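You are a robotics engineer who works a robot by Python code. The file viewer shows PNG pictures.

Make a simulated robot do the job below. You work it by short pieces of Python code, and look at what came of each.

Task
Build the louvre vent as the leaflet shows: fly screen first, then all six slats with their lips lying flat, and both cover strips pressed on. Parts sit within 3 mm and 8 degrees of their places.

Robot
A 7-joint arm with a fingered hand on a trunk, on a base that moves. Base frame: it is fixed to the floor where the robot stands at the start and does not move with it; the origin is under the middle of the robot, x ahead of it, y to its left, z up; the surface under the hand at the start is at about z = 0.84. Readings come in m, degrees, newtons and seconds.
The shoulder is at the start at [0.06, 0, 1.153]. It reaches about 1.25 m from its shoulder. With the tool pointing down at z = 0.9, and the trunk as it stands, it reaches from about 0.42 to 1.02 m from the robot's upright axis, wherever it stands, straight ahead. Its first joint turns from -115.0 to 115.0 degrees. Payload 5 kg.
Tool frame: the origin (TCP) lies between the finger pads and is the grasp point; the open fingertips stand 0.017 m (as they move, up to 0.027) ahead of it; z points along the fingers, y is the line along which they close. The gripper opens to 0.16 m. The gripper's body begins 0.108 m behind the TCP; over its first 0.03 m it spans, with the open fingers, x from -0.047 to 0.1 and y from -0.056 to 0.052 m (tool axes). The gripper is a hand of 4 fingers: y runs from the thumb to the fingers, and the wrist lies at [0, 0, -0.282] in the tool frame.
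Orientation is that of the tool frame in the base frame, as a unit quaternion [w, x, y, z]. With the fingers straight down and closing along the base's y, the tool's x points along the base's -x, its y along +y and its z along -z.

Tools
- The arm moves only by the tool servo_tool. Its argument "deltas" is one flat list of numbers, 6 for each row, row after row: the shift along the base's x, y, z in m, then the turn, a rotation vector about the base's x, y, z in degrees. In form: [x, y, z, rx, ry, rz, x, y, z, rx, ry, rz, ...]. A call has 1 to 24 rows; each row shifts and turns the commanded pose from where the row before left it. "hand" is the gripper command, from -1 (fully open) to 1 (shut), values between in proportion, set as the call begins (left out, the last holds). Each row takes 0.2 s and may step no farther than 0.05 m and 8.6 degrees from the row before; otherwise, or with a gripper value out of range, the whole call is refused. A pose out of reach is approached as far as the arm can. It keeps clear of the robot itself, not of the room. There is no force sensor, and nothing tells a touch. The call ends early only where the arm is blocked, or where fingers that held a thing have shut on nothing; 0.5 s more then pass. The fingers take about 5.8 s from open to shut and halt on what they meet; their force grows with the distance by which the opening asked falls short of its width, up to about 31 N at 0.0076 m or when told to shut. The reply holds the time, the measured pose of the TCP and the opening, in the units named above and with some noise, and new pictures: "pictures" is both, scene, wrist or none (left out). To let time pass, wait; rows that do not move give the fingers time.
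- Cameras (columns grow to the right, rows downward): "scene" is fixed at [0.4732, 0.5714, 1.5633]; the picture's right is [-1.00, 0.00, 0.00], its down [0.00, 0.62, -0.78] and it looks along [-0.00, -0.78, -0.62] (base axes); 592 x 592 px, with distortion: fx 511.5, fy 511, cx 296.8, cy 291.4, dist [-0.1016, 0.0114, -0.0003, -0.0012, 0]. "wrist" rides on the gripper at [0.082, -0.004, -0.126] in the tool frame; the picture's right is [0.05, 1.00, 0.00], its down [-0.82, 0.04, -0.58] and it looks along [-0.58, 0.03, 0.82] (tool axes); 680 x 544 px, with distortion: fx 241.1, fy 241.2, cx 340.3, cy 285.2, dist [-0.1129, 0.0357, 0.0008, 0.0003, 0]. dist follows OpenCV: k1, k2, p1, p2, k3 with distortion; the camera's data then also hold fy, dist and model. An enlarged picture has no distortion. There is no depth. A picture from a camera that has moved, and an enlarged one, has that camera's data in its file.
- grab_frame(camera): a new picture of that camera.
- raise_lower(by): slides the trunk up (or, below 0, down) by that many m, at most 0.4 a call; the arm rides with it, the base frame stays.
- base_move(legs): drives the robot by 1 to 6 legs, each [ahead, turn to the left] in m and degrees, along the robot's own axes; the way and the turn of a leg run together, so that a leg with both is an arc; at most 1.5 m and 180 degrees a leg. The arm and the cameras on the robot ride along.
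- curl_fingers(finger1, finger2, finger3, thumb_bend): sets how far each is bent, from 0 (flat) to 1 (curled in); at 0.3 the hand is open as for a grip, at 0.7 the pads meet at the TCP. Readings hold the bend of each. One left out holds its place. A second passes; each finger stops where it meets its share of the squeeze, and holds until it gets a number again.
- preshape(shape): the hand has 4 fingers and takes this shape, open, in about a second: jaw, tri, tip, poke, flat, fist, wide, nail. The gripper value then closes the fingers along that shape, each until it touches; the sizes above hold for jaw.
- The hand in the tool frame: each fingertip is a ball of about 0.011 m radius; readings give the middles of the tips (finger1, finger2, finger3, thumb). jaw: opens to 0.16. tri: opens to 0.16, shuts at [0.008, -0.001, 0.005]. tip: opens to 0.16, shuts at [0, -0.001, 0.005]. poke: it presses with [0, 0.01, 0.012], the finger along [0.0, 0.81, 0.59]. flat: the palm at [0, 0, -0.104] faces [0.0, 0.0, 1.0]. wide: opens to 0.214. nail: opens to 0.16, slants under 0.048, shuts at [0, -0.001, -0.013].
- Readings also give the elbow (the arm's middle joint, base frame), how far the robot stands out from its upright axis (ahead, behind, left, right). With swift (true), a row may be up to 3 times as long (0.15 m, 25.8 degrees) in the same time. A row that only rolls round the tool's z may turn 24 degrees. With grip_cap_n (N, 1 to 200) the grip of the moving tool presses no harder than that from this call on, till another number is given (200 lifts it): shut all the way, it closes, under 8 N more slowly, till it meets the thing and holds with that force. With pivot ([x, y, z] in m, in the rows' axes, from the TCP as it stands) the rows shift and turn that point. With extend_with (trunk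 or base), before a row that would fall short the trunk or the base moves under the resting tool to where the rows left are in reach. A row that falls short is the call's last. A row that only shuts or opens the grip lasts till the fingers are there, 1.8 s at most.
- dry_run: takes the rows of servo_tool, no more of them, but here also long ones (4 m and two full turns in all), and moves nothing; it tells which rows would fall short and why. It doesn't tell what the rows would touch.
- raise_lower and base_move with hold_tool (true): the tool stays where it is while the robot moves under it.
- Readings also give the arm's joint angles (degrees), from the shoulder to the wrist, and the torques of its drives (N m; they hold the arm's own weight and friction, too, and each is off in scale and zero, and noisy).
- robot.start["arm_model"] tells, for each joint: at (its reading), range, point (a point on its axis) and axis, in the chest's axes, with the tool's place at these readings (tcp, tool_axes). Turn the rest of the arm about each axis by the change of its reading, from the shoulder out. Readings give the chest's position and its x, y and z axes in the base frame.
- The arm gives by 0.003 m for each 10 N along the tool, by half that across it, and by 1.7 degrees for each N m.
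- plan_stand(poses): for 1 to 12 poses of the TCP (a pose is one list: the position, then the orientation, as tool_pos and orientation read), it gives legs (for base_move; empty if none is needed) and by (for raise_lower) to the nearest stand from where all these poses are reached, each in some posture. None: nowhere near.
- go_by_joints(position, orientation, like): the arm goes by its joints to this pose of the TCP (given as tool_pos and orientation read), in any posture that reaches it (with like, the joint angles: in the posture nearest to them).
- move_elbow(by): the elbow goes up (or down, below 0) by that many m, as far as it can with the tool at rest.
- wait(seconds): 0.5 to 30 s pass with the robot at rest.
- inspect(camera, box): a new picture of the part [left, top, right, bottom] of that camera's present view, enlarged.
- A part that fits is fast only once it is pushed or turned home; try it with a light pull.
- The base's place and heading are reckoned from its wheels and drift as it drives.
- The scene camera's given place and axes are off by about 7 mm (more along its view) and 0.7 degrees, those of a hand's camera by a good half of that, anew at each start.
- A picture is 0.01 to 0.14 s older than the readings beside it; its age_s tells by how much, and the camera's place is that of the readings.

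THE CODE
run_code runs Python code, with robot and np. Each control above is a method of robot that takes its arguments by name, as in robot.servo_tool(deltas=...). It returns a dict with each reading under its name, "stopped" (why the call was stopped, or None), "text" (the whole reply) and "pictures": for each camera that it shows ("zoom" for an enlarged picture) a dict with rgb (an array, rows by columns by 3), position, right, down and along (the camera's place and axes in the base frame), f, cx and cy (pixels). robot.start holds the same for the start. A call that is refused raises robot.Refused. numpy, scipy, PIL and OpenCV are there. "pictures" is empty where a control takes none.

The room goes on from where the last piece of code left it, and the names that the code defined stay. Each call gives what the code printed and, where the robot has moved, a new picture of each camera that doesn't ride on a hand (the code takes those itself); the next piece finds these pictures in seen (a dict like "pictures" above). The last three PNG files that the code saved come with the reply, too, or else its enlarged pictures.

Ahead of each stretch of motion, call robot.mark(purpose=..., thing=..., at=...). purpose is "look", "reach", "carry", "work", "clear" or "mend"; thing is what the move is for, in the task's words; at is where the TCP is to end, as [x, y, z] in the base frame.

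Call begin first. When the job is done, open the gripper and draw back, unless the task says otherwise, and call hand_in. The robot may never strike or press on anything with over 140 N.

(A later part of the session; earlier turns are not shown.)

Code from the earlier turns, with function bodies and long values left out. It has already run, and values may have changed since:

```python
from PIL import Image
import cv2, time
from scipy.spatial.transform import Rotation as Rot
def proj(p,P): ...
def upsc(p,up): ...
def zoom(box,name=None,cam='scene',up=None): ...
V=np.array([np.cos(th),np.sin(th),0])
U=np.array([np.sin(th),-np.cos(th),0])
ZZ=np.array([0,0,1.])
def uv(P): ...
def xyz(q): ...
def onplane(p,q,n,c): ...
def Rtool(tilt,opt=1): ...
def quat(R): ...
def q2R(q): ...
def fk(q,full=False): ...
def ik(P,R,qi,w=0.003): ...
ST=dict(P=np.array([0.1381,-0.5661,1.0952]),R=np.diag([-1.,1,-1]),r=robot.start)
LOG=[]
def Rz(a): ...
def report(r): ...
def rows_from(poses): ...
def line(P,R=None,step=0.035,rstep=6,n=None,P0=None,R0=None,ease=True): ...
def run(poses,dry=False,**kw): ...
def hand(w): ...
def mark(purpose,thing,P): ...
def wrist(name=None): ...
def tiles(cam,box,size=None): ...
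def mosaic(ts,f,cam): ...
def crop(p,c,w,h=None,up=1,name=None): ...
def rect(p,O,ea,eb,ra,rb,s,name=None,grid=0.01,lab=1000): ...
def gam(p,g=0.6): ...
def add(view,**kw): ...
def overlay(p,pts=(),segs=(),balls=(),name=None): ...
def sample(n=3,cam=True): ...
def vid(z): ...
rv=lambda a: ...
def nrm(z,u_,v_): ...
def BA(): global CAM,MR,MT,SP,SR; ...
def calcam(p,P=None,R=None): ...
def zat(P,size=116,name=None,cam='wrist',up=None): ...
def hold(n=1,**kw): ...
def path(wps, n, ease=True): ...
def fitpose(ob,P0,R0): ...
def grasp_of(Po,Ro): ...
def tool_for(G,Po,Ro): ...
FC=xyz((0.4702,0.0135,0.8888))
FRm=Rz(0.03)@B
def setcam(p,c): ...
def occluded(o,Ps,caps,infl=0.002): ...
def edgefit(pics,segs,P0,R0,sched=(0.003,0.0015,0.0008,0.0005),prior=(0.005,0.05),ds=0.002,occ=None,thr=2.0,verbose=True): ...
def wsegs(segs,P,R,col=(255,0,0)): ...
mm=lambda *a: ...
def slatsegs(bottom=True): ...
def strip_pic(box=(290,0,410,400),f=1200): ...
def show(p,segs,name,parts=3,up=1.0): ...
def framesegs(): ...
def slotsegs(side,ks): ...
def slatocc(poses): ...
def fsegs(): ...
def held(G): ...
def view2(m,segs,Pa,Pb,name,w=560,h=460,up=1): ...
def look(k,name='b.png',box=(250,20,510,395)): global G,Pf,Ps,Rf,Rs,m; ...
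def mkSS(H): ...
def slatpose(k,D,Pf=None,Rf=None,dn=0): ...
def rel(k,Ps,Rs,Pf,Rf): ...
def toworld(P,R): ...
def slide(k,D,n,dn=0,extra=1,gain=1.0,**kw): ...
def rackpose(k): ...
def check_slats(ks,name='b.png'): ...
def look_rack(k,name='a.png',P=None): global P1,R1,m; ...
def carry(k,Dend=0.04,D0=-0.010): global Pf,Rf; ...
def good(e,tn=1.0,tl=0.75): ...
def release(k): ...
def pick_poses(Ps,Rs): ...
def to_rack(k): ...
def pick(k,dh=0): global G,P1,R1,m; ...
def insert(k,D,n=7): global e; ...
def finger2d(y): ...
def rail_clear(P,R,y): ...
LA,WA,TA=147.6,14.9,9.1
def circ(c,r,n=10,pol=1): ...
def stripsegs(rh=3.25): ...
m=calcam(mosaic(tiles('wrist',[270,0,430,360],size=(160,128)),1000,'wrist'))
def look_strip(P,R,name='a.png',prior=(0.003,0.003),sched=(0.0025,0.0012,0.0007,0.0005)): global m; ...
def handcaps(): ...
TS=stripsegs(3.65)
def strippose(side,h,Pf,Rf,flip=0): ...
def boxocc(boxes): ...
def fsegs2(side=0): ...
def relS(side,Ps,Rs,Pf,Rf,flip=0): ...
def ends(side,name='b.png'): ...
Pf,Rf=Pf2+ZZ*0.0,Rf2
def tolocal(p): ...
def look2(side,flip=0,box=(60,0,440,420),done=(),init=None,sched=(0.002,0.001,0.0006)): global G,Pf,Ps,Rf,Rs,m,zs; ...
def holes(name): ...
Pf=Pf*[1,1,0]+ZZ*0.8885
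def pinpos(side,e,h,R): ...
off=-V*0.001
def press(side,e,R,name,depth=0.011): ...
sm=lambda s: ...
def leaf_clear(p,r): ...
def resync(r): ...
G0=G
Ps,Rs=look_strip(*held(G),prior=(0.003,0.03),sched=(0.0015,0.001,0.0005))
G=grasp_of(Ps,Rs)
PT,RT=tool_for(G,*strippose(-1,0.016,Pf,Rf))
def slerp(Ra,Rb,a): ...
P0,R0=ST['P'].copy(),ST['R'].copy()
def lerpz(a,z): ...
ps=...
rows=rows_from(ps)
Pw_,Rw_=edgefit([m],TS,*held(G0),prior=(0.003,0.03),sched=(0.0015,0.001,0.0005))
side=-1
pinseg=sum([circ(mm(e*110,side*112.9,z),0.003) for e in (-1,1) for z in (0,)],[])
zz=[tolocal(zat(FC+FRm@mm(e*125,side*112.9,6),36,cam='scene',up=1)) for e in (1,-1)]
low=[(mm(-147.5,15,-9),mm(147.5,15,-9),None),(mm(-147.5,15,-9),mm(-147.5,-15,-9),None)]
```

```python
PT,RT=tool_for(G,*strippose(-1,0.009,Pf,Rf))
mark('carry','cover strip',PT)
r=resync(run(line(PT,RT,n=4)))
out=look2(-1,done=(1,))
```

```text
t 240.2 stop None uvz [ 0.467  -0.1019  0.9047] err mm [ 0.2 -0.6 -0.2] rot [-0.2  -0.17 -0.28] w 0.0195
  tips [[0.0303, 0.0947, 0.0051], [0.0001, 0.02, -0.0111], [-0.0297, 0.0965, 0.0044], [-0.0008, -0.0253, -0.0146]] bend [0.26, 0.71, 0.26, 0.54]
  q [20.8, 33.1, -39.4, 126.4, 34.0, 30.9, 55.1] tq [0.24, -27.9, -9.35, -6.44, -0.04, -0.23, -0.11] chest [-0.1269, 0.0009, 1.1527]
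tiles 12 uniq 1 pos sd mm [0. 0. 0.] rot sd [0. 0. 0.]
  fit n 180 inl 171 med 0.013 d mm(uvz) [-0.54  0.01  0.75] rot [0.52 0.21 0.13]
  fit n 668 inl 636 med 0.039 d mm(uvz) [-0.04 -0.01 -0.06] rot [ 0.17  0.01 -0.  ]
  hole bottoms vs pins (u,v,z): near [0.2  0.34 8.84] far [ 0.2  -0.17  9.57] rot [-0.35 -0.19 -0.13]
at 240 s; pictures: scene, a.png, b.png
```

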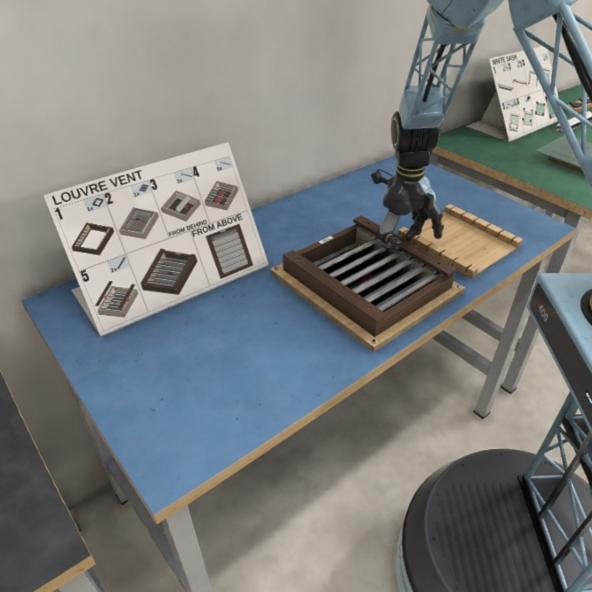

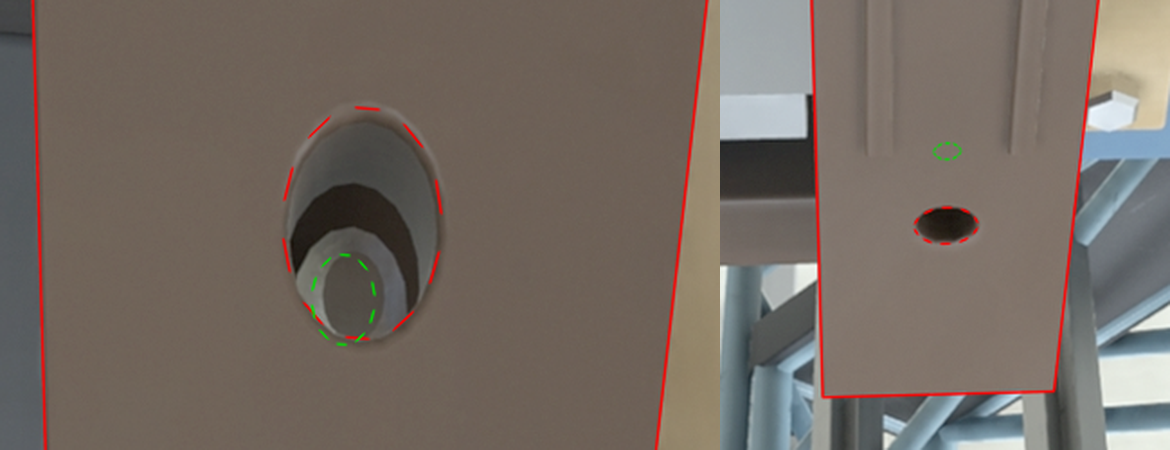

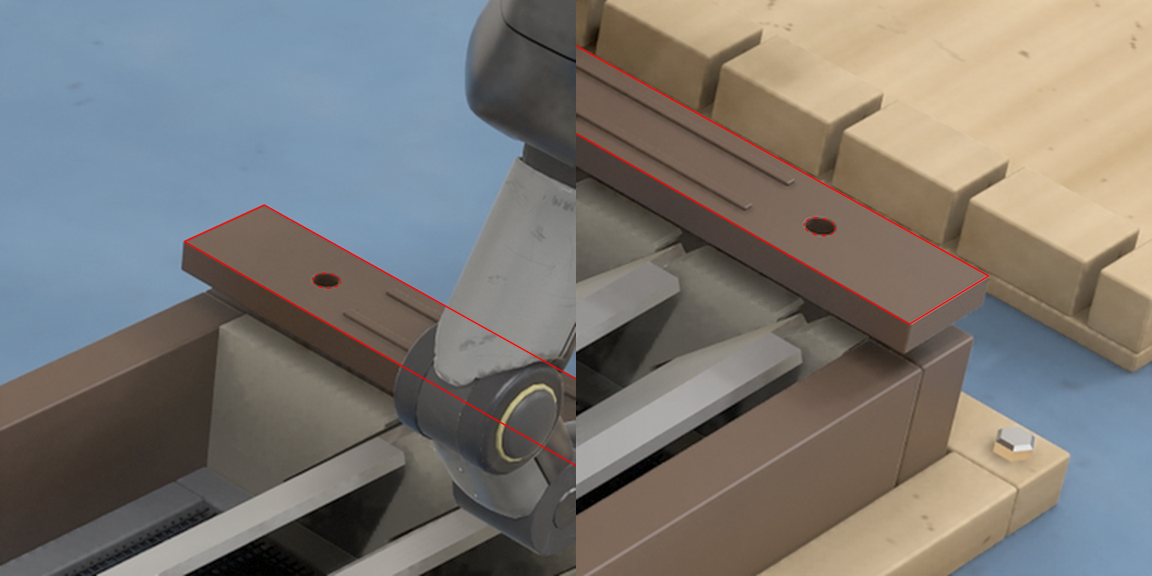

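```python
Pseat=ST['P']-ZZ*0.0092-U*0.0002
mark('carry','cover strip',Pseat)
r=resync(run(line(Pseat-ZZ*0.0012,n=6)))
out=look2(-1,done=(1,),init=(held(G)[0],held(G)[1]))
```

```text
t 241.7 stop None uvz [ 0.467  -0.1033  0.8947] err mm [ 0.4 -2.   0.2] rot [-0.04  0.04 -0.29] w 0.0195
  tips [[0.0303, 0.0947, 0.0051], [0.0001, 0.02, -0.0111], [-0.0297, 0.0965, 0.0044], [-0.0008, -0.0253, -0.0146]] bend [0.26, 0.7, 0.26, 0.54]
  q [21.8, 33.9, -38.3, 126.5, 35.0, 29.9, 54.3] tq [-0.72, -28.79, -8.93, -5.08, 0.09, -0.07, -0.07] chest [-0.1269, 0.0006, 1.1528]
tiles 12 uniq 1 pos sd mm [0. 0. 0.] rot sd [0. 0. 0.]
  fit n 164 inl 159 med 0.013 d mm(uvz) [-0.45  0.01 -1.1 ] rot [-0.03 -0.02  0.02]
  fit n 654 inl 564 med 0.044 d mm(uvz) [-0.06 -0.06  0.34] rot [-0.03  0.07  0.05]
  hole bottoms vs pins (u,v,z): near [ 0.34  0.18 -0.02] far [ 0.34 -0.2   0.37] rot [-0.34 -0.1  -0.1 ]
at 242 s; pictures: scene, a.png, b.png
```

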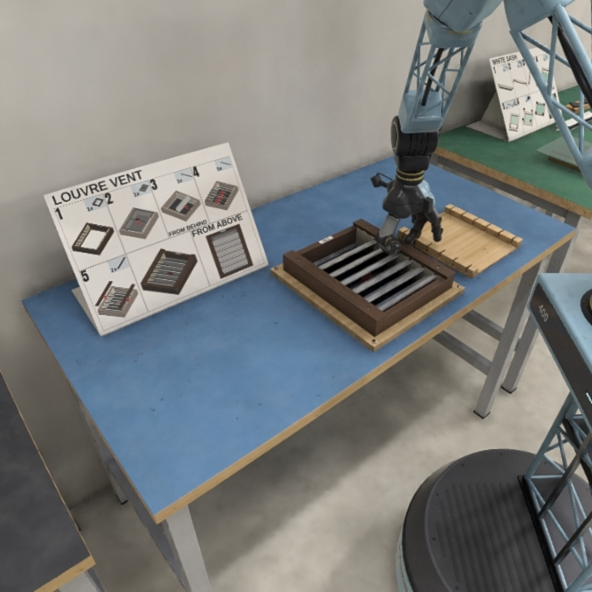

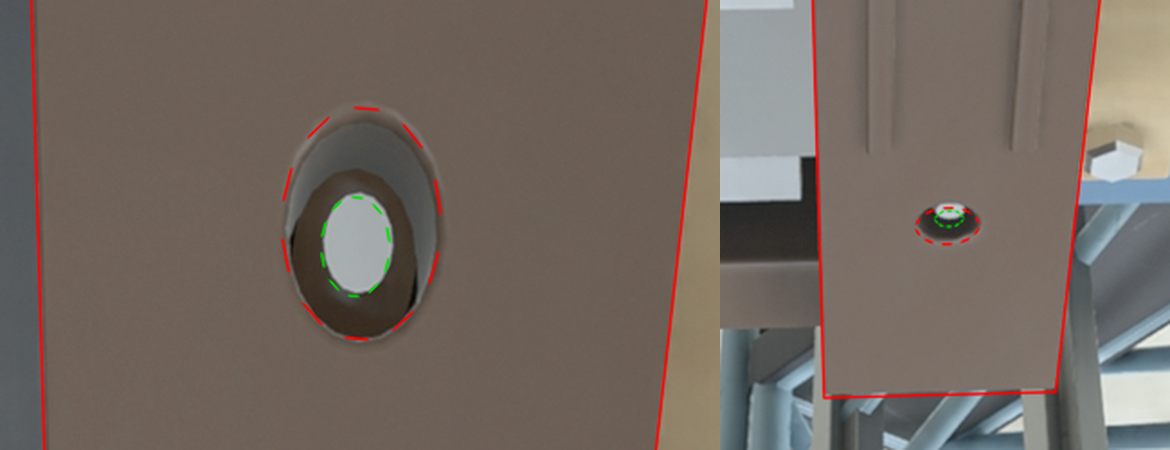

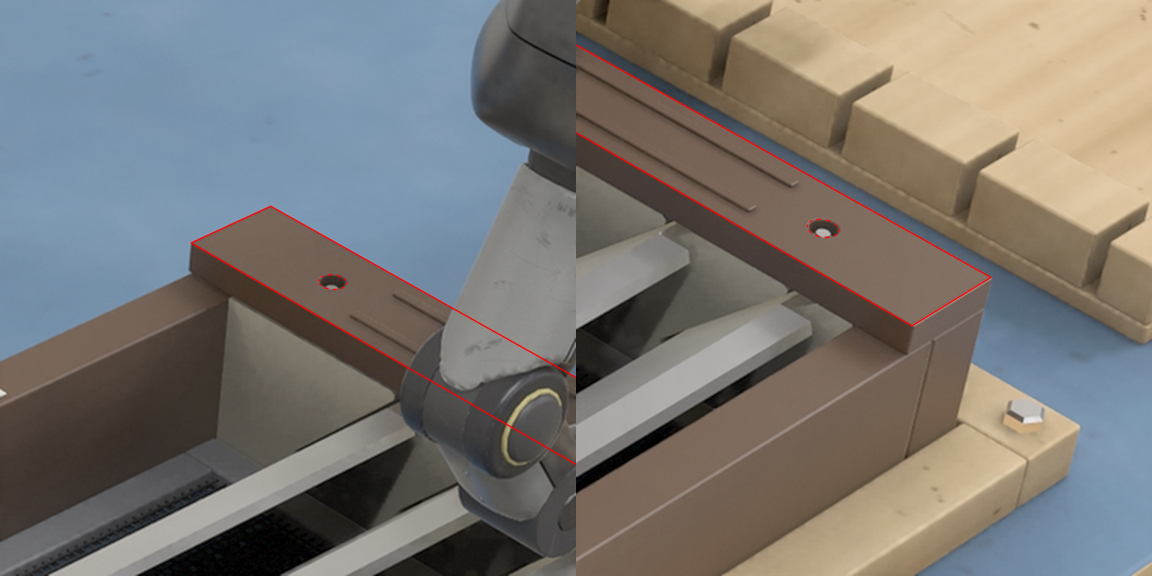

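```python
Pseat=ST['P']-V*0.0005; Rseat=ST['R'].copy()
mark('work','cover strip',Pseat-ZZ*0.012)
r=resync(run(line(Pseat-ZZ*0.012,n=8)+[(Pseat-ZZ*0.012,Rseat)],grip_cap_n=20))
ends(-1,'b.png')
zs_=zat(Pseat+ZZ*0.005,50,None,cam='scene',up=1.5); Image.fromarray(gam(zs_,.6)['rgb']).save('c.png')
holes('a.png')
am=robot.start['arm_model']; print(am)
```

```text
t 243.7 stop None uvz [ 0.4662 -0.103   0.894 ] err mm [-0.4 -1.2 11.5] rot [ 0.1  -0.28 -0.28] w 0.0234
  tips [[0.0298, 0.0954, 0.0038], [-0.0003, 0.0213, -0.0121], [-0.0302, 0.0957, 0.005], [0.0, -0.0252, -0.0152]] bend [0.27, 0.71, 0.27, 0.54]
  q [22.4, 34.1, -37.7, 126.4, 35.6, 29.5, 53.7] tq [0.67, -16.44, -4.06, -1.14, -0.1, -0.7, 0.03] chest [-0.1298, 0.003, 1.1533]
{'at': [28.5, 33.01, -70.55, 111.27, -144.37, -61.75, -24.41], 'range': [[-112.0, 112.0], [-18.0, 155.0], [-147.0, 147.0], [2.0, 147.0], [-164.0, 164.0], [-115.0, 115.0], [-172.0, 172.0]], 'point': [[0.06, 0.0001, -0.0999], [0.06, 0.0002, 0.0001], [0.1316, -0.0388, 0.1257], [0.2901, -0.1711, 0.4109], [0.2524, -0.3149, 0.3721], [0.1382, -0.5663, 0.2238], [0.1382, -0.5663, 0.1538]], 'axis': [[0.0, -0.0001, -1.0], [0.4772, 0.8788, -0.0001], [0.4787, -0.2598, 0.8387], [0.8538, -0.0849, -0.5136], [-0.3644, -0.8021, -0.4731], [-0.9106, 0.4134, 0.0004], [-0.0005, -0.0001, -1.0]], 'slides': [False, False, False, False, False, False, False], 'tcp': [0.1381, -0.5663, -0.0579], 'tool_axes': [[-1.0, 0.0002, 0.0005], [0.0002, 1.0, -0.0001], [-0.0005, -0.0001, -1.0]]}
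at 244 s; pictures: scene, b.png, c.png, a.png
```

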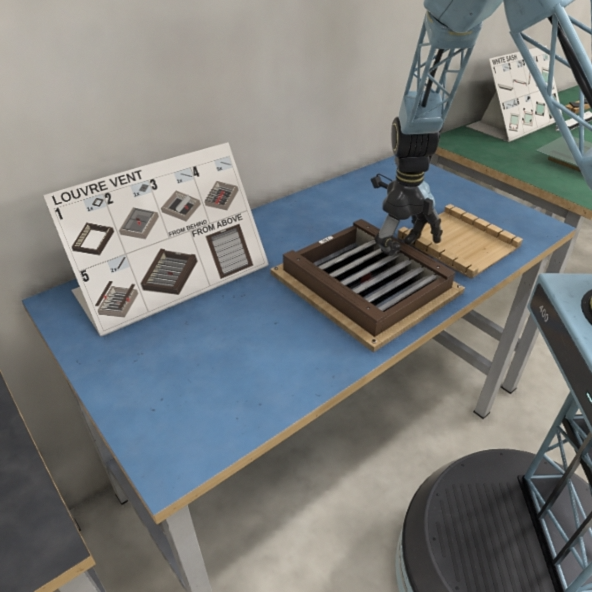

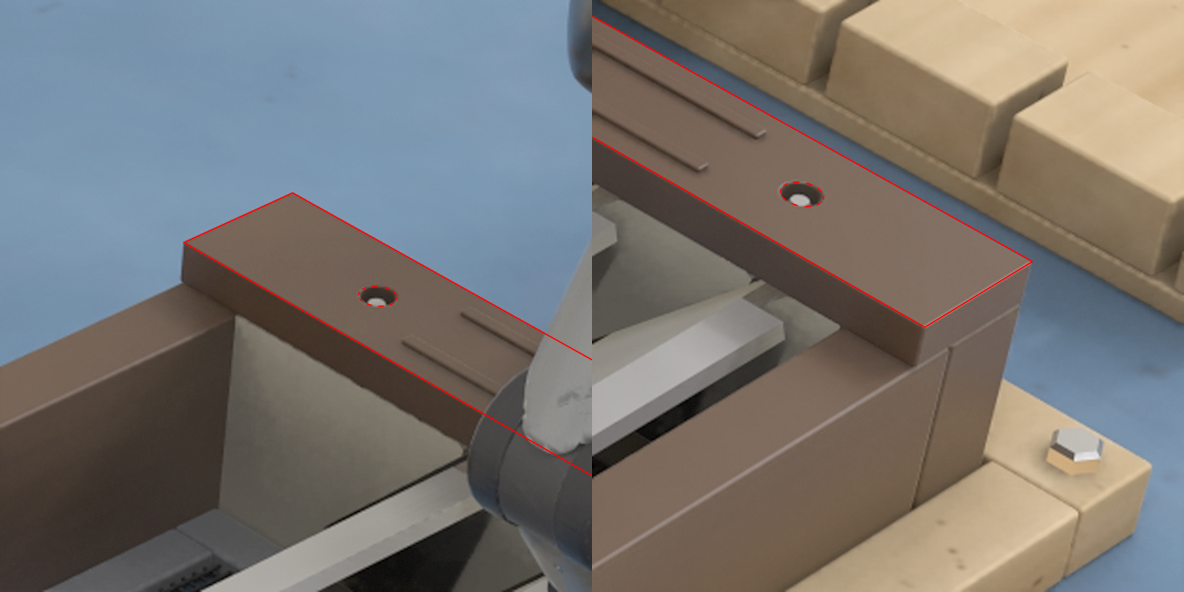

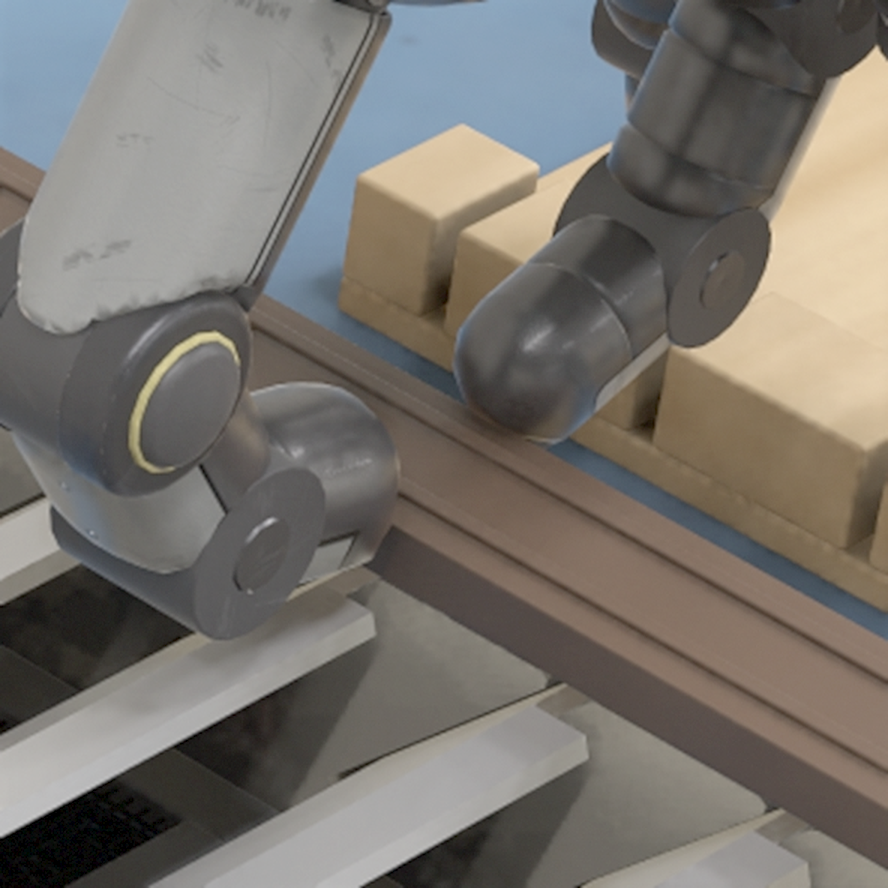

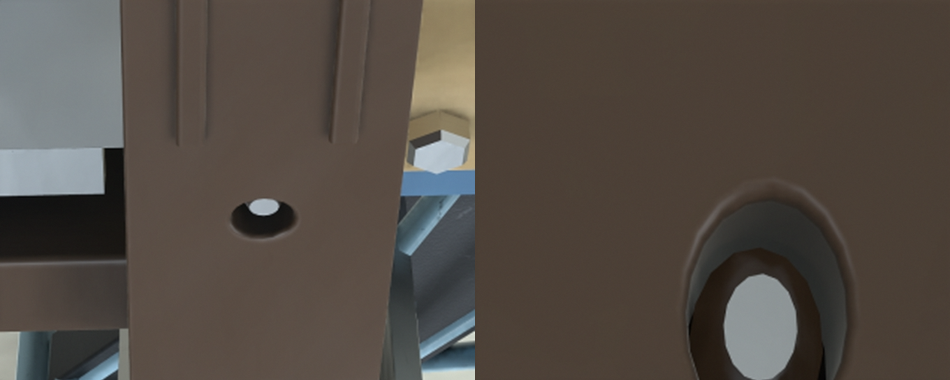

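```python
def jac(r):
    q=np.radians(np.array(r['joint angles'])-np.array(am['at']))
    pts=[np.array(p,float) for p in am['point']]; ax=[np.array(a,float) for a in am['axis']]; tcp=np.array(am['tcp'],float)
    for i in range(7):
        Rm=Rot.from_rotvec(ax[i]*q[i]).as_matrix()
        for j in range(i+1,7): pts[j]=pts[i]+Rm@(pts[j]-pts[i]); ax[j]=Rm@ax[j]
        tcp=pts[i]+Rm@(tcp-pts[i])
    return np.array([np.cross(ax[i],tcp-pts[i]) for i in range(7)])
def force(r,t0):
    w=1/np.array([.5,.5,.5,.35,.1,.1,.1]); J=jac(r)
    f=np.linalg.lstsq(J*w[:,None],(np.array(r['joint torques'])-t0)*w,rcond=None)[0]
    return np.round(uv(f),1)   # force of the hand on the thing
t0=np.array([-0.4,-28.6,-9.1,-5.9,-0.03,-0.2,-0.04])
print('press',force(ST['r'],t0))
t1=np.array([-0.7,-33.1,-1.7,-6.5,-0.17,0.35,0.05])
for P,R,r in LOG:
    if 189<r['t']<206: print(r['t'],force(r,t1))
Pp=Pseat+ZZ*0.004
mark('work','cover strip',Pp)
r=resync(run(line(Pp,n=7)+[(Pp,Rseat)]))
print('pull',force(r,t0))
ends(-1,'b.png'); holes('a.png')
```

```text
press [  2.3  -1.8 -29.3]
189.8 [ 0.2 -0.5  0.2]
190.7 [-0.1  0.1  0.8]
191.7 [-0.1  0.1  0.1]
192.6 [-0.2  0.2 -1.3]
193.6 [  2.    1.6 -12.4]
194.8 [-3.4  1.8  4.9]
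195.6 [-0.1  0.4 -1.1]
196.7 [-0.4 -0.1  1. ]
197.9 [ 0.5 -0.2 -1.1]
199.7 [  2.5   1.7 -17.4]
201.0 [  3.5   2.1 -26.3]
202.5 [-2.  -1.4  3.4]
202.7 [-0.4 -0.6  0.2]
204.6 [-0.  -0.  -0.4]
205.6 [ 0.4 -0.1 -4.5]
t 245.4 stop None uvz [ 0.4659 -0.1033  0.8962] err mm [-0.6 -1.6 -2.3] rot [-0.15 -0.01 -0.28] w 0.0166
  tips [[0.0298, 0.0954, 0.0038], [-0.0001, 0.0201, -0.0102], [-0.0302, 0.0957, 0.005], [-0.0001, -0.0254, -0.0132]] bend [0.27, 0.7, 0.27, 0.55]
  q [21.8, 33.8, -38.3, 126.4, 34.9, 30.1, 54.3] tq [0.25, -31.96, -11.36, -7.37, -0.08, -0.51, 0.0] chest [-0.1281, 0.0012, 1.1527]
pull [ 0.1 -1.1  7.7]
at 245 s; pictures: scene, b.png, a.png
```

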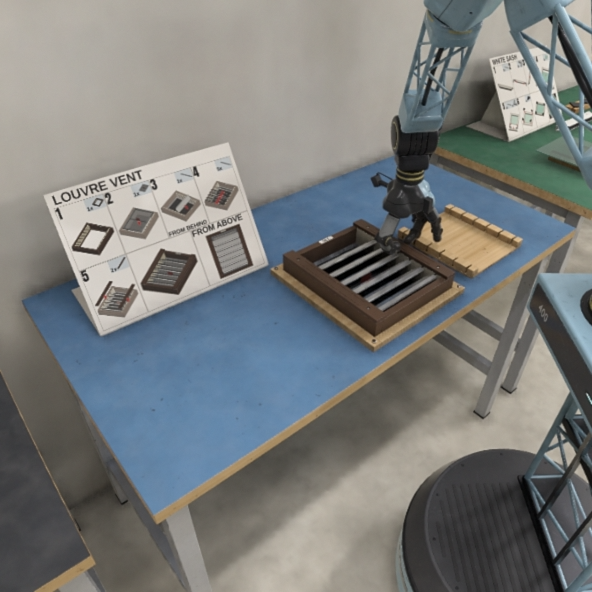

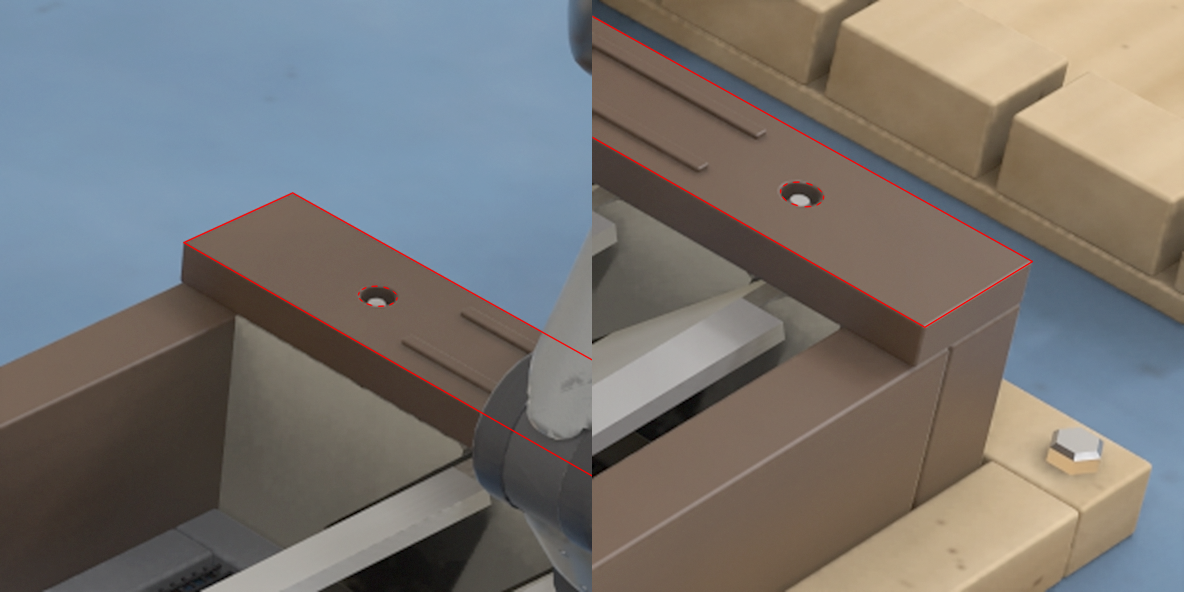

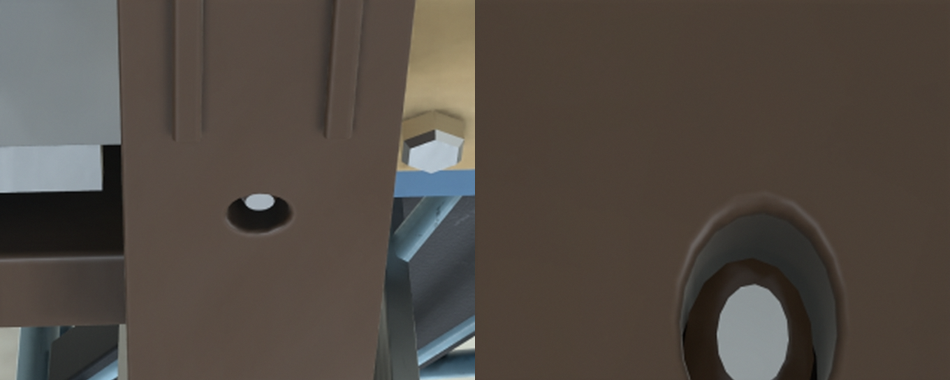

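```python
print('off',uv(off))
Pup=Pseat+ZZ*0.018
mark('clear','cover strip',Pup)
r=resync(run([(Pseat+ZZ*h,Rseat) for h in (0.0025,0.002,0.002,0.002,0.003,0.008,0.014,0.018)],hand=hand(0.036)))
print(force(r,t0))
yawf=np.degrees(np.arctan2(Rseat[:,0]@V,Rseat[:,0]@U))
Rv=np.column_stack([xyz(np.array([np.cos(np.radians(yawf)),np.sin(np.radians(yawf)),0])),np.zeros(3),-ZZ]); Rv[:,1]=np.cross(Rv[:,2],Rv[:,0])
print(uv(Rv[:,0]),uv(Rv[:,1]),np.degrees(np.linalg.norm(Rot.from_matrix(Rv@Rseat.T).as_rotvec())))
Pa=pinpos(-1,1,0.008,Rv); print(uv(Pa))
if not r['stopped'] and r['width']>0.031:
    mark('reach','cover strip',Pa)
    r=resync(run(line(Pa,Rv,n=7)+[(Pa,Rv)],hand=hand(0.008)))
    ends(-1,'b.png'); zat(ST['P'],130,'a.png')
```

```text
off [ 0.    -0.001  0.   ]
t 247.3 stop None uvz [ 0.4666 -0.1038  0.9116] err mm [-0.  -2.1 -0.9] rot [-0.15 -0.01 -0.28] w 0.0361
  tips [[0.0304, 0.1243, -0.0154], [0.0002, 0.0281, -0.0105], [-0.0292, 0.1232, -0.0154], [-0.0003, -0.0312, -0.0143]] bend [0.02, 0.66, 0.02, 0.5]
  q [20.2, 32.4, -40.2, 126.3, 33.2, 31.6, 55.7] tq [-1.01, -26.48, -8.97, -6.19, -0.15, -0.07, 0.08] chest [-0.1285, 0.0014, 1.1528]
[ 0.1  0.1 -2.5]
[1.     0.0013 0.    ] [ 0.0013 -1.      0.    ] 3.450990016564407
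[ 0.5766 -0.1002  0.9055]
t 249.4 stop None uvz [ 0.5764 -0.1025  0.9044] err mm [-0.2 -2.3 -1.1] rot [-0.26  0.01  0.02] w 0.0079
  tips [[0.03, 0.1212, -0.0109], [-0.0004, 0.0142, -0.0121], [-0.03, 0.1205, -0.0107], [-0.0001, -0.0172, -0.0146]] bend [0.04, 0.73, 0.04, 0.59]
  q [26.7, 40.6, -36.5, 109.9, 35.4, 41.4, 55.9] tq [-0.44, -34.89, -10.42, -6.64, 0.0, -0.16, -0.01] chest [-0.1284, 0.0013, 1.1528]
at 249 s; pictures: scene, b.png, a.png
```

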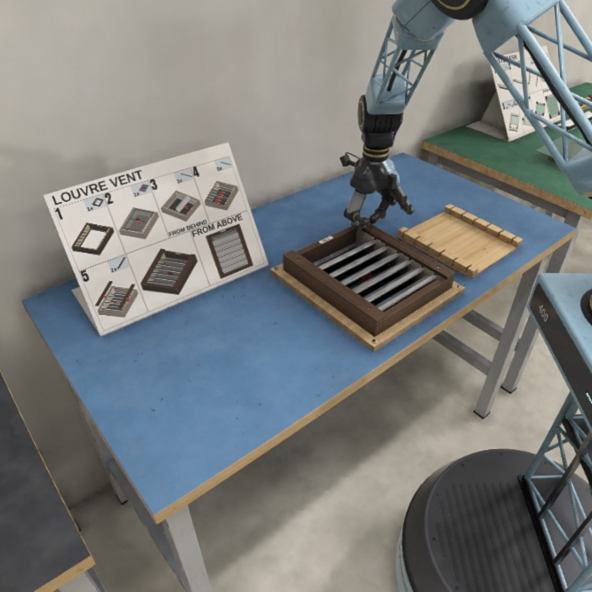

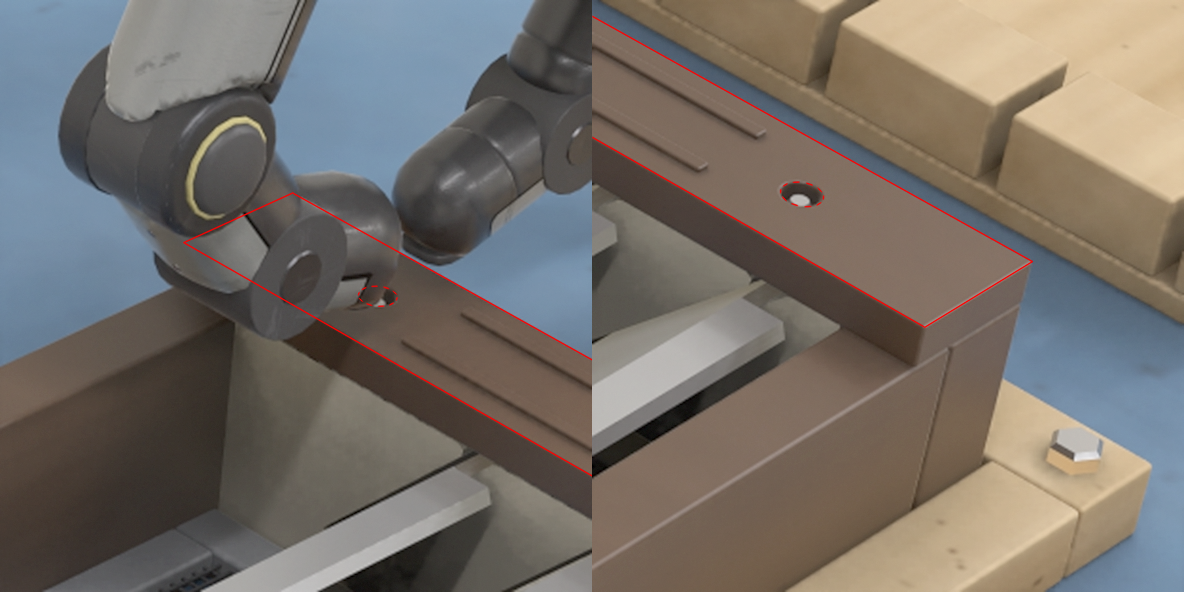

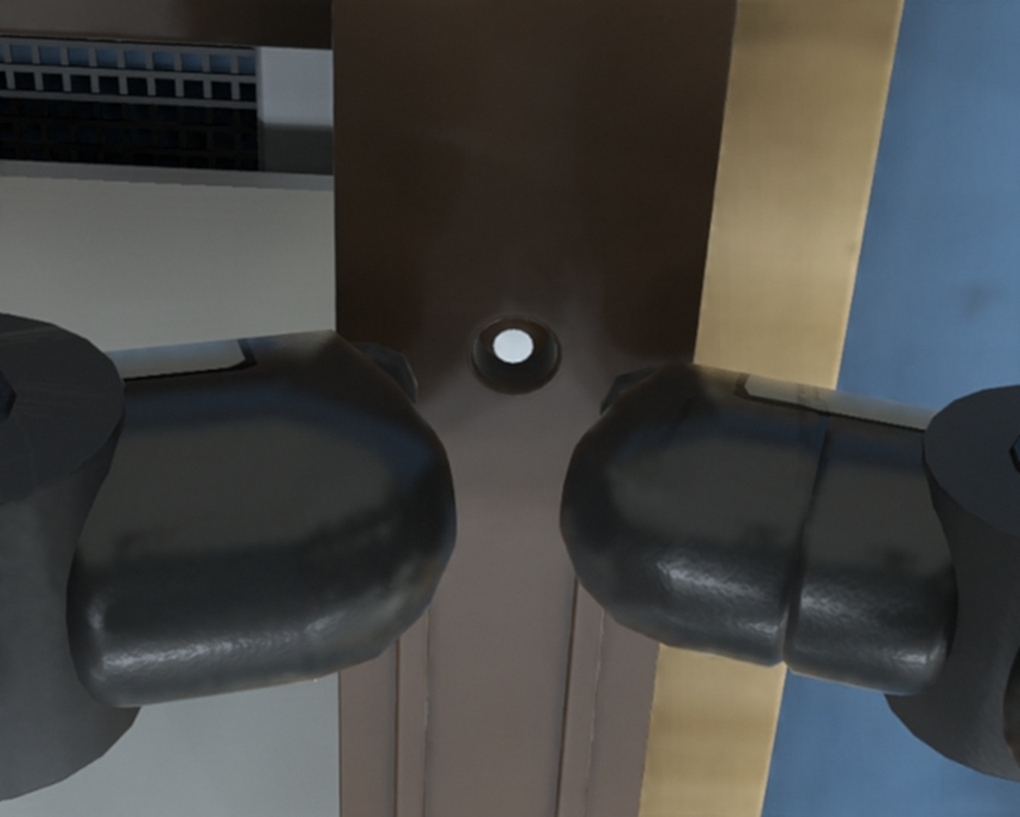

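```python
off=np.zeros(3)
ta=np.array(ST['r']['joint torques'])
press(-1,1,Rv,'cover strip',0.012); r=resync(ST['r']); print('press',force(r,ta))
if not r['stopped']:
    Pb=pinpos(-1,-1,0.009,Rv)
    mark('reach','cover strip',Pb)
    ps=line(pinpos(-1,1,0.008,Rv),Rv,n=3)
    a=ps[-1][0]
    for s in np.arange(1,9)/8:
        k=0.4*s+0.6*(3*s*s-2*s**3)
        ps.append((a+(Pb-a)*k+ZZ*0.012*np.sin(np.pi*s)**0.8,Rv))
    r=resync(run(ps+[ps[-1]],hand=hand(0.011)))
    ends(-1,'b.png'); zat(ST['P'],130,'a.png')
```

```text
t 251.3 stop None uvz [ 0.5758 -0.0963  0.8925] err mm [-0.8  4.   7. ] rot [0.1  0.05 0.27] w 0.0069
  tips [[0.0296, 0.1131, -0.0048], [0.0005, 0.0049, -0.0163], [-0.0304, 0.1079, -0.0023], [-0.0005, -0.0123, -0.0197]] bend [0.12, 0.77, 0.14, 0.91]
  q [27.5, 41.6, -35.3, 109.9, 36.5, 40.3, 55.0] tq [5.31, -26.07, -16.05, -3.61, -1.35, -2.79, 0.09] chest [-0.1265, 0.002, 1.1527]
press [  3.2 -11.5 -15. ]
t 253.9 stop None uvz [ 0.3551 -0.1022  0.9073] err mm [-1.5 -1.2  0.8] rot [-0.21 -0.1   0.02] w 0.011
  tips [[0.0308, 0.1247, -0.0148], [0.0001, 0.016, -0.012], [-0.0295, 0.125, -0.0153], [-0.0002, -0.0177, -0.0138]] bend [0.01, 0.72, 0.01, 0.59]
  q [24.2, 23.8, -36.8, 141.0, 36.3, 23.7, 47.5] tq [-0.69, -22.19, -5.69, -4.95, -0.01, -0.12, 0.11] chest [-0.1277, 0.0018, 1.1532]
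at 254 s; pictures: scene, b.png, a.png
```

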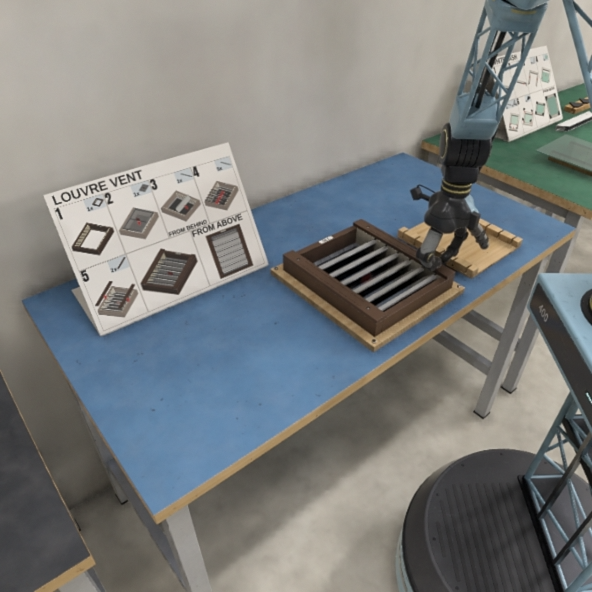

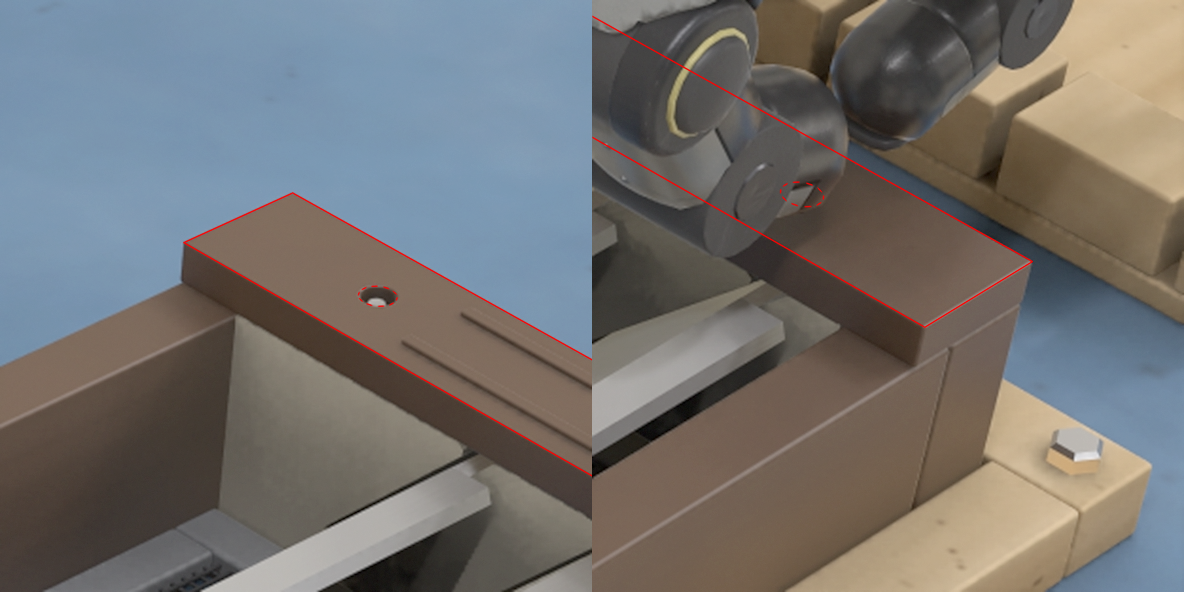

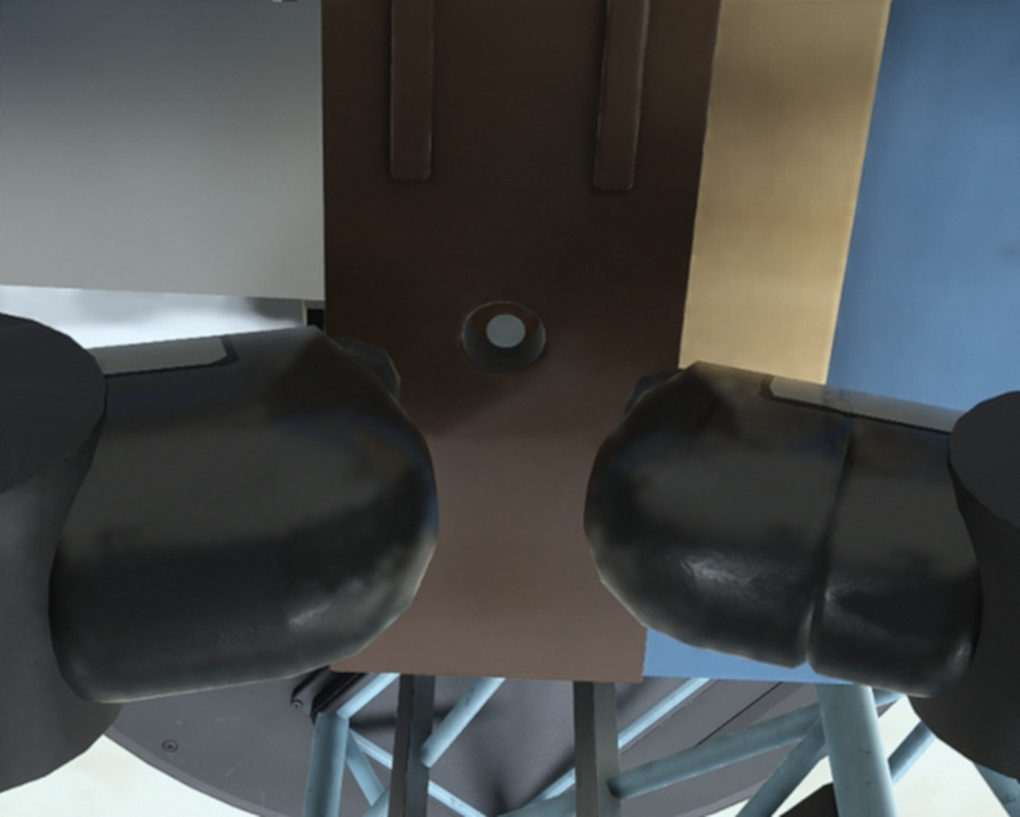

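```python
ta=np.array(ST['r']['joint torques'])
off=U*0.001
press(-1,-1,Rv,'cover strip',0.009); r=resync(ST['r']); print('press',force(r,ta))
ends(-1,'b.png'); ends(1,'a.png')
ims=[]
for side in (1,-1):
    for e in (1,-1):
        Pc=FC+FRm@mm(e*110,side*112.9,9.1)
        z=zat(Pc,20,cam='scene',up=1)
        z=crop(z,proj(z,Pc),280,280,up=1)
        ims.append(overlay(gam(z,.7),segs=wsegs(circ(mm(e*110,side*112.9,9.1),0.0037),FC,FRm)))
Image.fromarray(np.hstack(ims)).save('c.png')
```

```text
t 255.8 stop None uvz [ 0.3567 -0.0989  0.8926] err mm [-0.9  2.1  4.1] rot [-0.05  0.1   0.22] w 0.0081
  tips [[0.0304, 0.1132, -0.0047], [0.0001, 0.0053, -0.0186], [-0.0303, 0.1152, -0.0068], [-0.0003, -0.0132, -0.0188]] bend [0.1, 0.78, 0.11, 0.91]
  q [26.8, 25.5, -33.8, 140.8, 39.2, 22.3, 45.0] tq [3.16, -18.37, -8.25, -4.41, -0.29, -1.99, 0.04] chest [-0.127, 0.002, 1.1531]
press [  1.7  -7.6 -10.7]
at 256 s; pictures: scene, b.png, a.png, c.png
```

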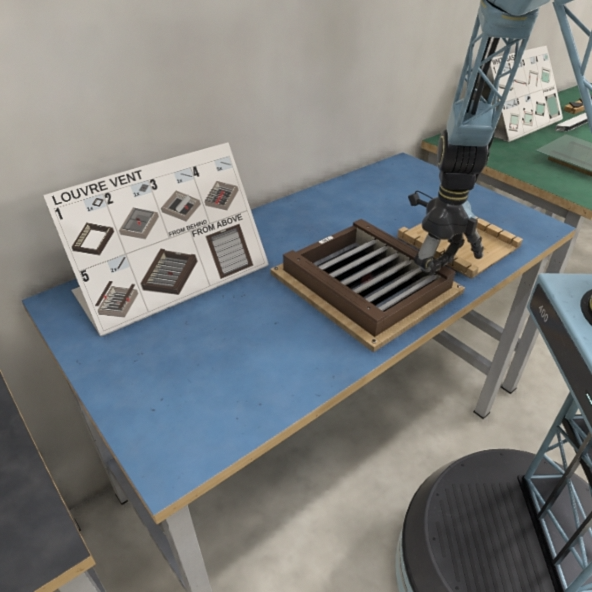

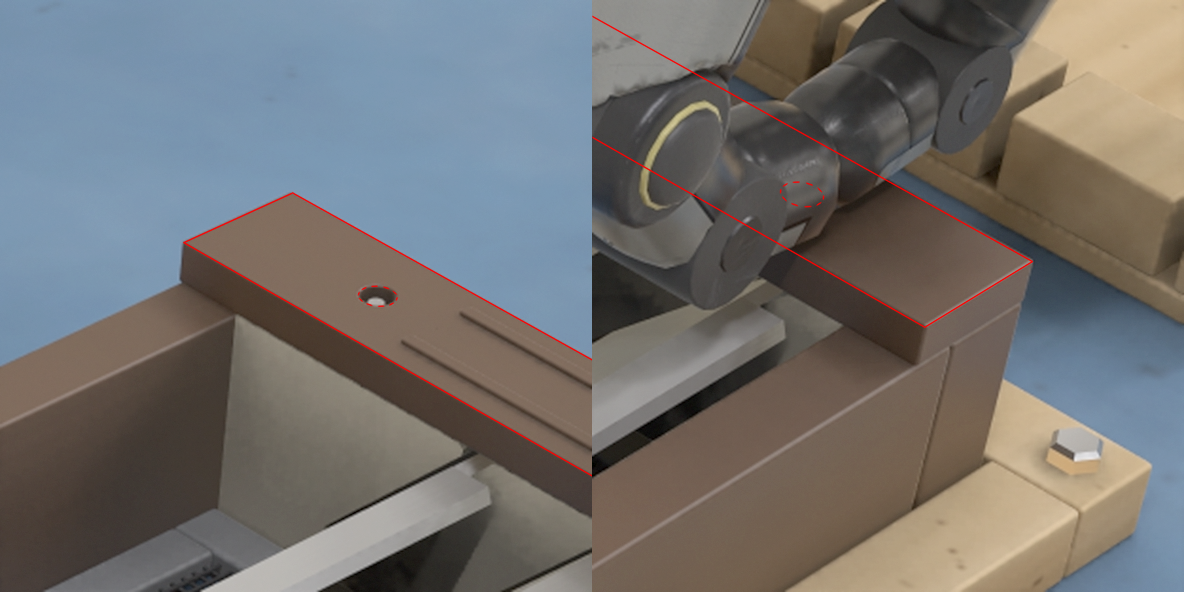

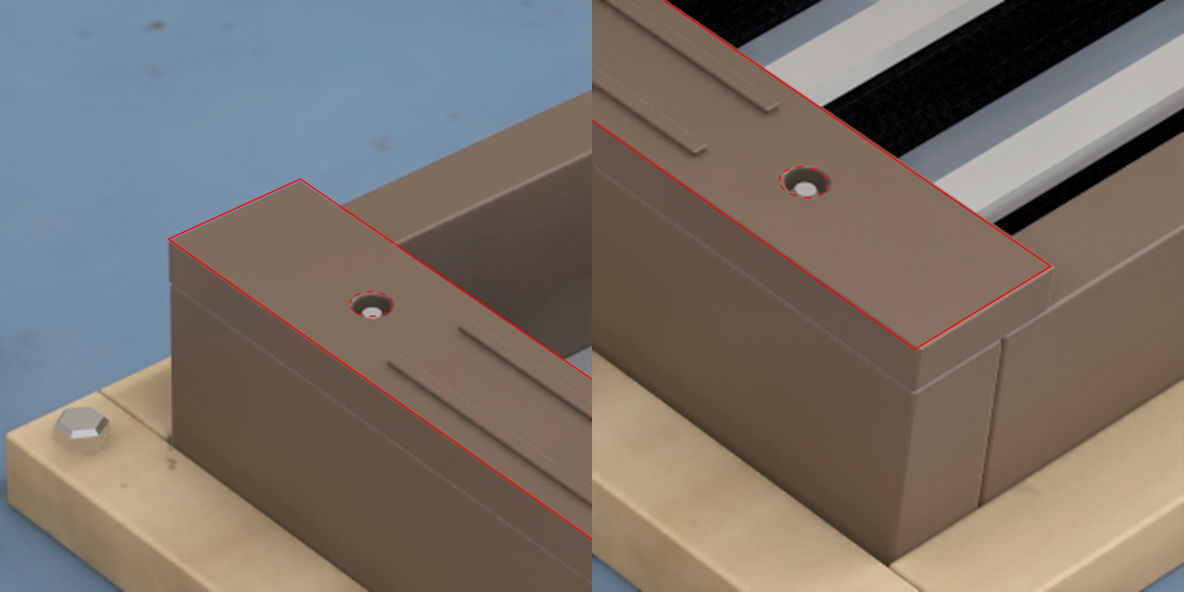

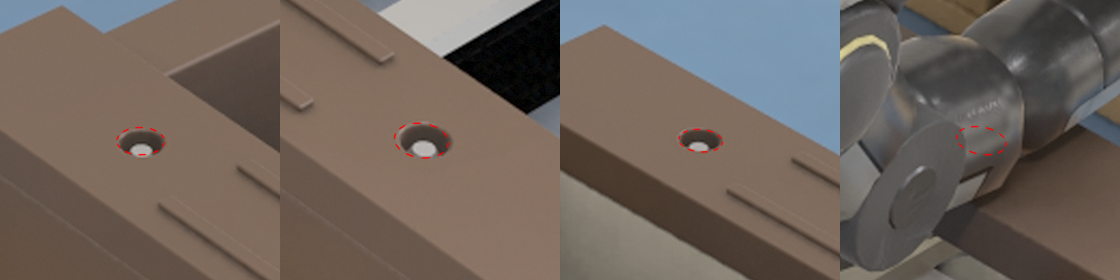

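```python
def stripfit(side):
    Pw,Rw=strippose(side,0,FC,FRm)
    zs=[zat(Pw+Rw@mm(e*130,0,-10),45,cam='scene',up=1) for e in (1,-1)]
    P,R=edgefit(zs,TS,Pw,Rw,prior=(0.001,0.003),sched=(0.001,0.0006),thr=1.0)
    relS(side,P,R,FC,FRm); return zs
zA=stripfit(-1)
Pq=ST['P']-ZZ*0.005+V*0.003
mark('work','cover strip',Pq)
r=resync(run(line(Pq,n=4)+[(Pq,Rv)])); print('press',force(r,ta))
Pc=pinpos(-1,-1,0.025,Rv)+V*0.002
mark('clear','cover strip',Pc)
r=resync(run(line(Pc,Rv,n=5),hand=hand(0.015)))
zB=stripfit(-1); stripfit(1)
ends(-1,'b.png')
Image.fromarray(np.vstack([np.hstack([cv2.resize(gam(z[0],.7)['rgb'][170:330,150:410],None,fx=2.2,fy=2.2,interpolation=cv2.INTER_CUBIC),cv2.resize(gam(z[1],.7)['rgb'][230:390,230:490],None,fx=2.2,fy=2.2,interpolation=cv2.INTER_CUBIC)]) for z in (zA,zB)])).save('a.png')
```

```text
fit n 143 inl 143 med 0.005 d mm(uvz) [-0.25  0.13  0.25] rot [-0.05 -0.07  0.16]
  hole bottoms vs pins (u,v,z): near [-0.24 -0.17  0.12] far [-0.24  0.43  0.38] rot [-0.05 -0.07  0.16]
t 257.4 stop None uvz [ 0.3564 -0.1004  0.8949] err mm [-1.2 -2.4 11.4] rot [ 0.05 -0.1   0.12] w 0.0098
  tips [[0.0304, 0.1242, -0.0147], [0.0001, 0.0128, -0.0143], [-0.0295, 0.125, -0.0149], [-0.0001, -0.0143, -0.0161]] bend [0.02, 0.74, 0.01, 0.87]
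  q [26.7, 25.3, -34.0, 140.8, 39.1, 22.4, 45.2] tq [-3.1, -11.68, 0.98, -0.5, 0.11, 0.3, 0.07] chest [-0.128, 0.0021, 1.1535]
press [  2.1   4.5 -33.3]
t 258.9 stop None uvz [ 0.3562 -0.0998  0.9226] err mm [-0.4 -0.8  0.1] rot [-0.2   0.16  0.12] w 0.0163
  tips [[0.0304, 0.1242, -0.0147], [-0.0001, 0.0195, -0.0111], [-0.0295, 0.125, -0.0149], [-0.0002, -0.0211, -0.0132]] bend [0.02, 0.71, 0.01, 0.57]
  q [21.0, 22.1, -40.0, 140.6, 33.1, 25.9, 50.8] tq [-0.24, -20.86, -6.17, -5.44, -0.03, 0.08, 0.14] chest [-0.1273, 0.0009, 1.153]
  fit n 188 inl 188 med 0.01 d mm(uvz) [-0.19  0.07  0.33] rot [-0.06 -0.02  0.12]
  hole bottoms vs pins (u,v,z): near [-0.19 -0.17  0.3 ] far [-0.19  0.29  0.36] rot [-0.06 -0.02  0.12]
  fit n 203 inl 203 med 0.027 d mm(uvz) [-0.13 -0.32 -0.19] rot [-0.11  0.08  0.1 ]
  hole bottoms vs pins (u,v,z): near [-0.15 -0.54 -0.03] far [-0.15 -0.14 -0.34] rot [-0.11  0.08  0.1 ]
at 259 s; pictures: scene, b.png, a.png
```

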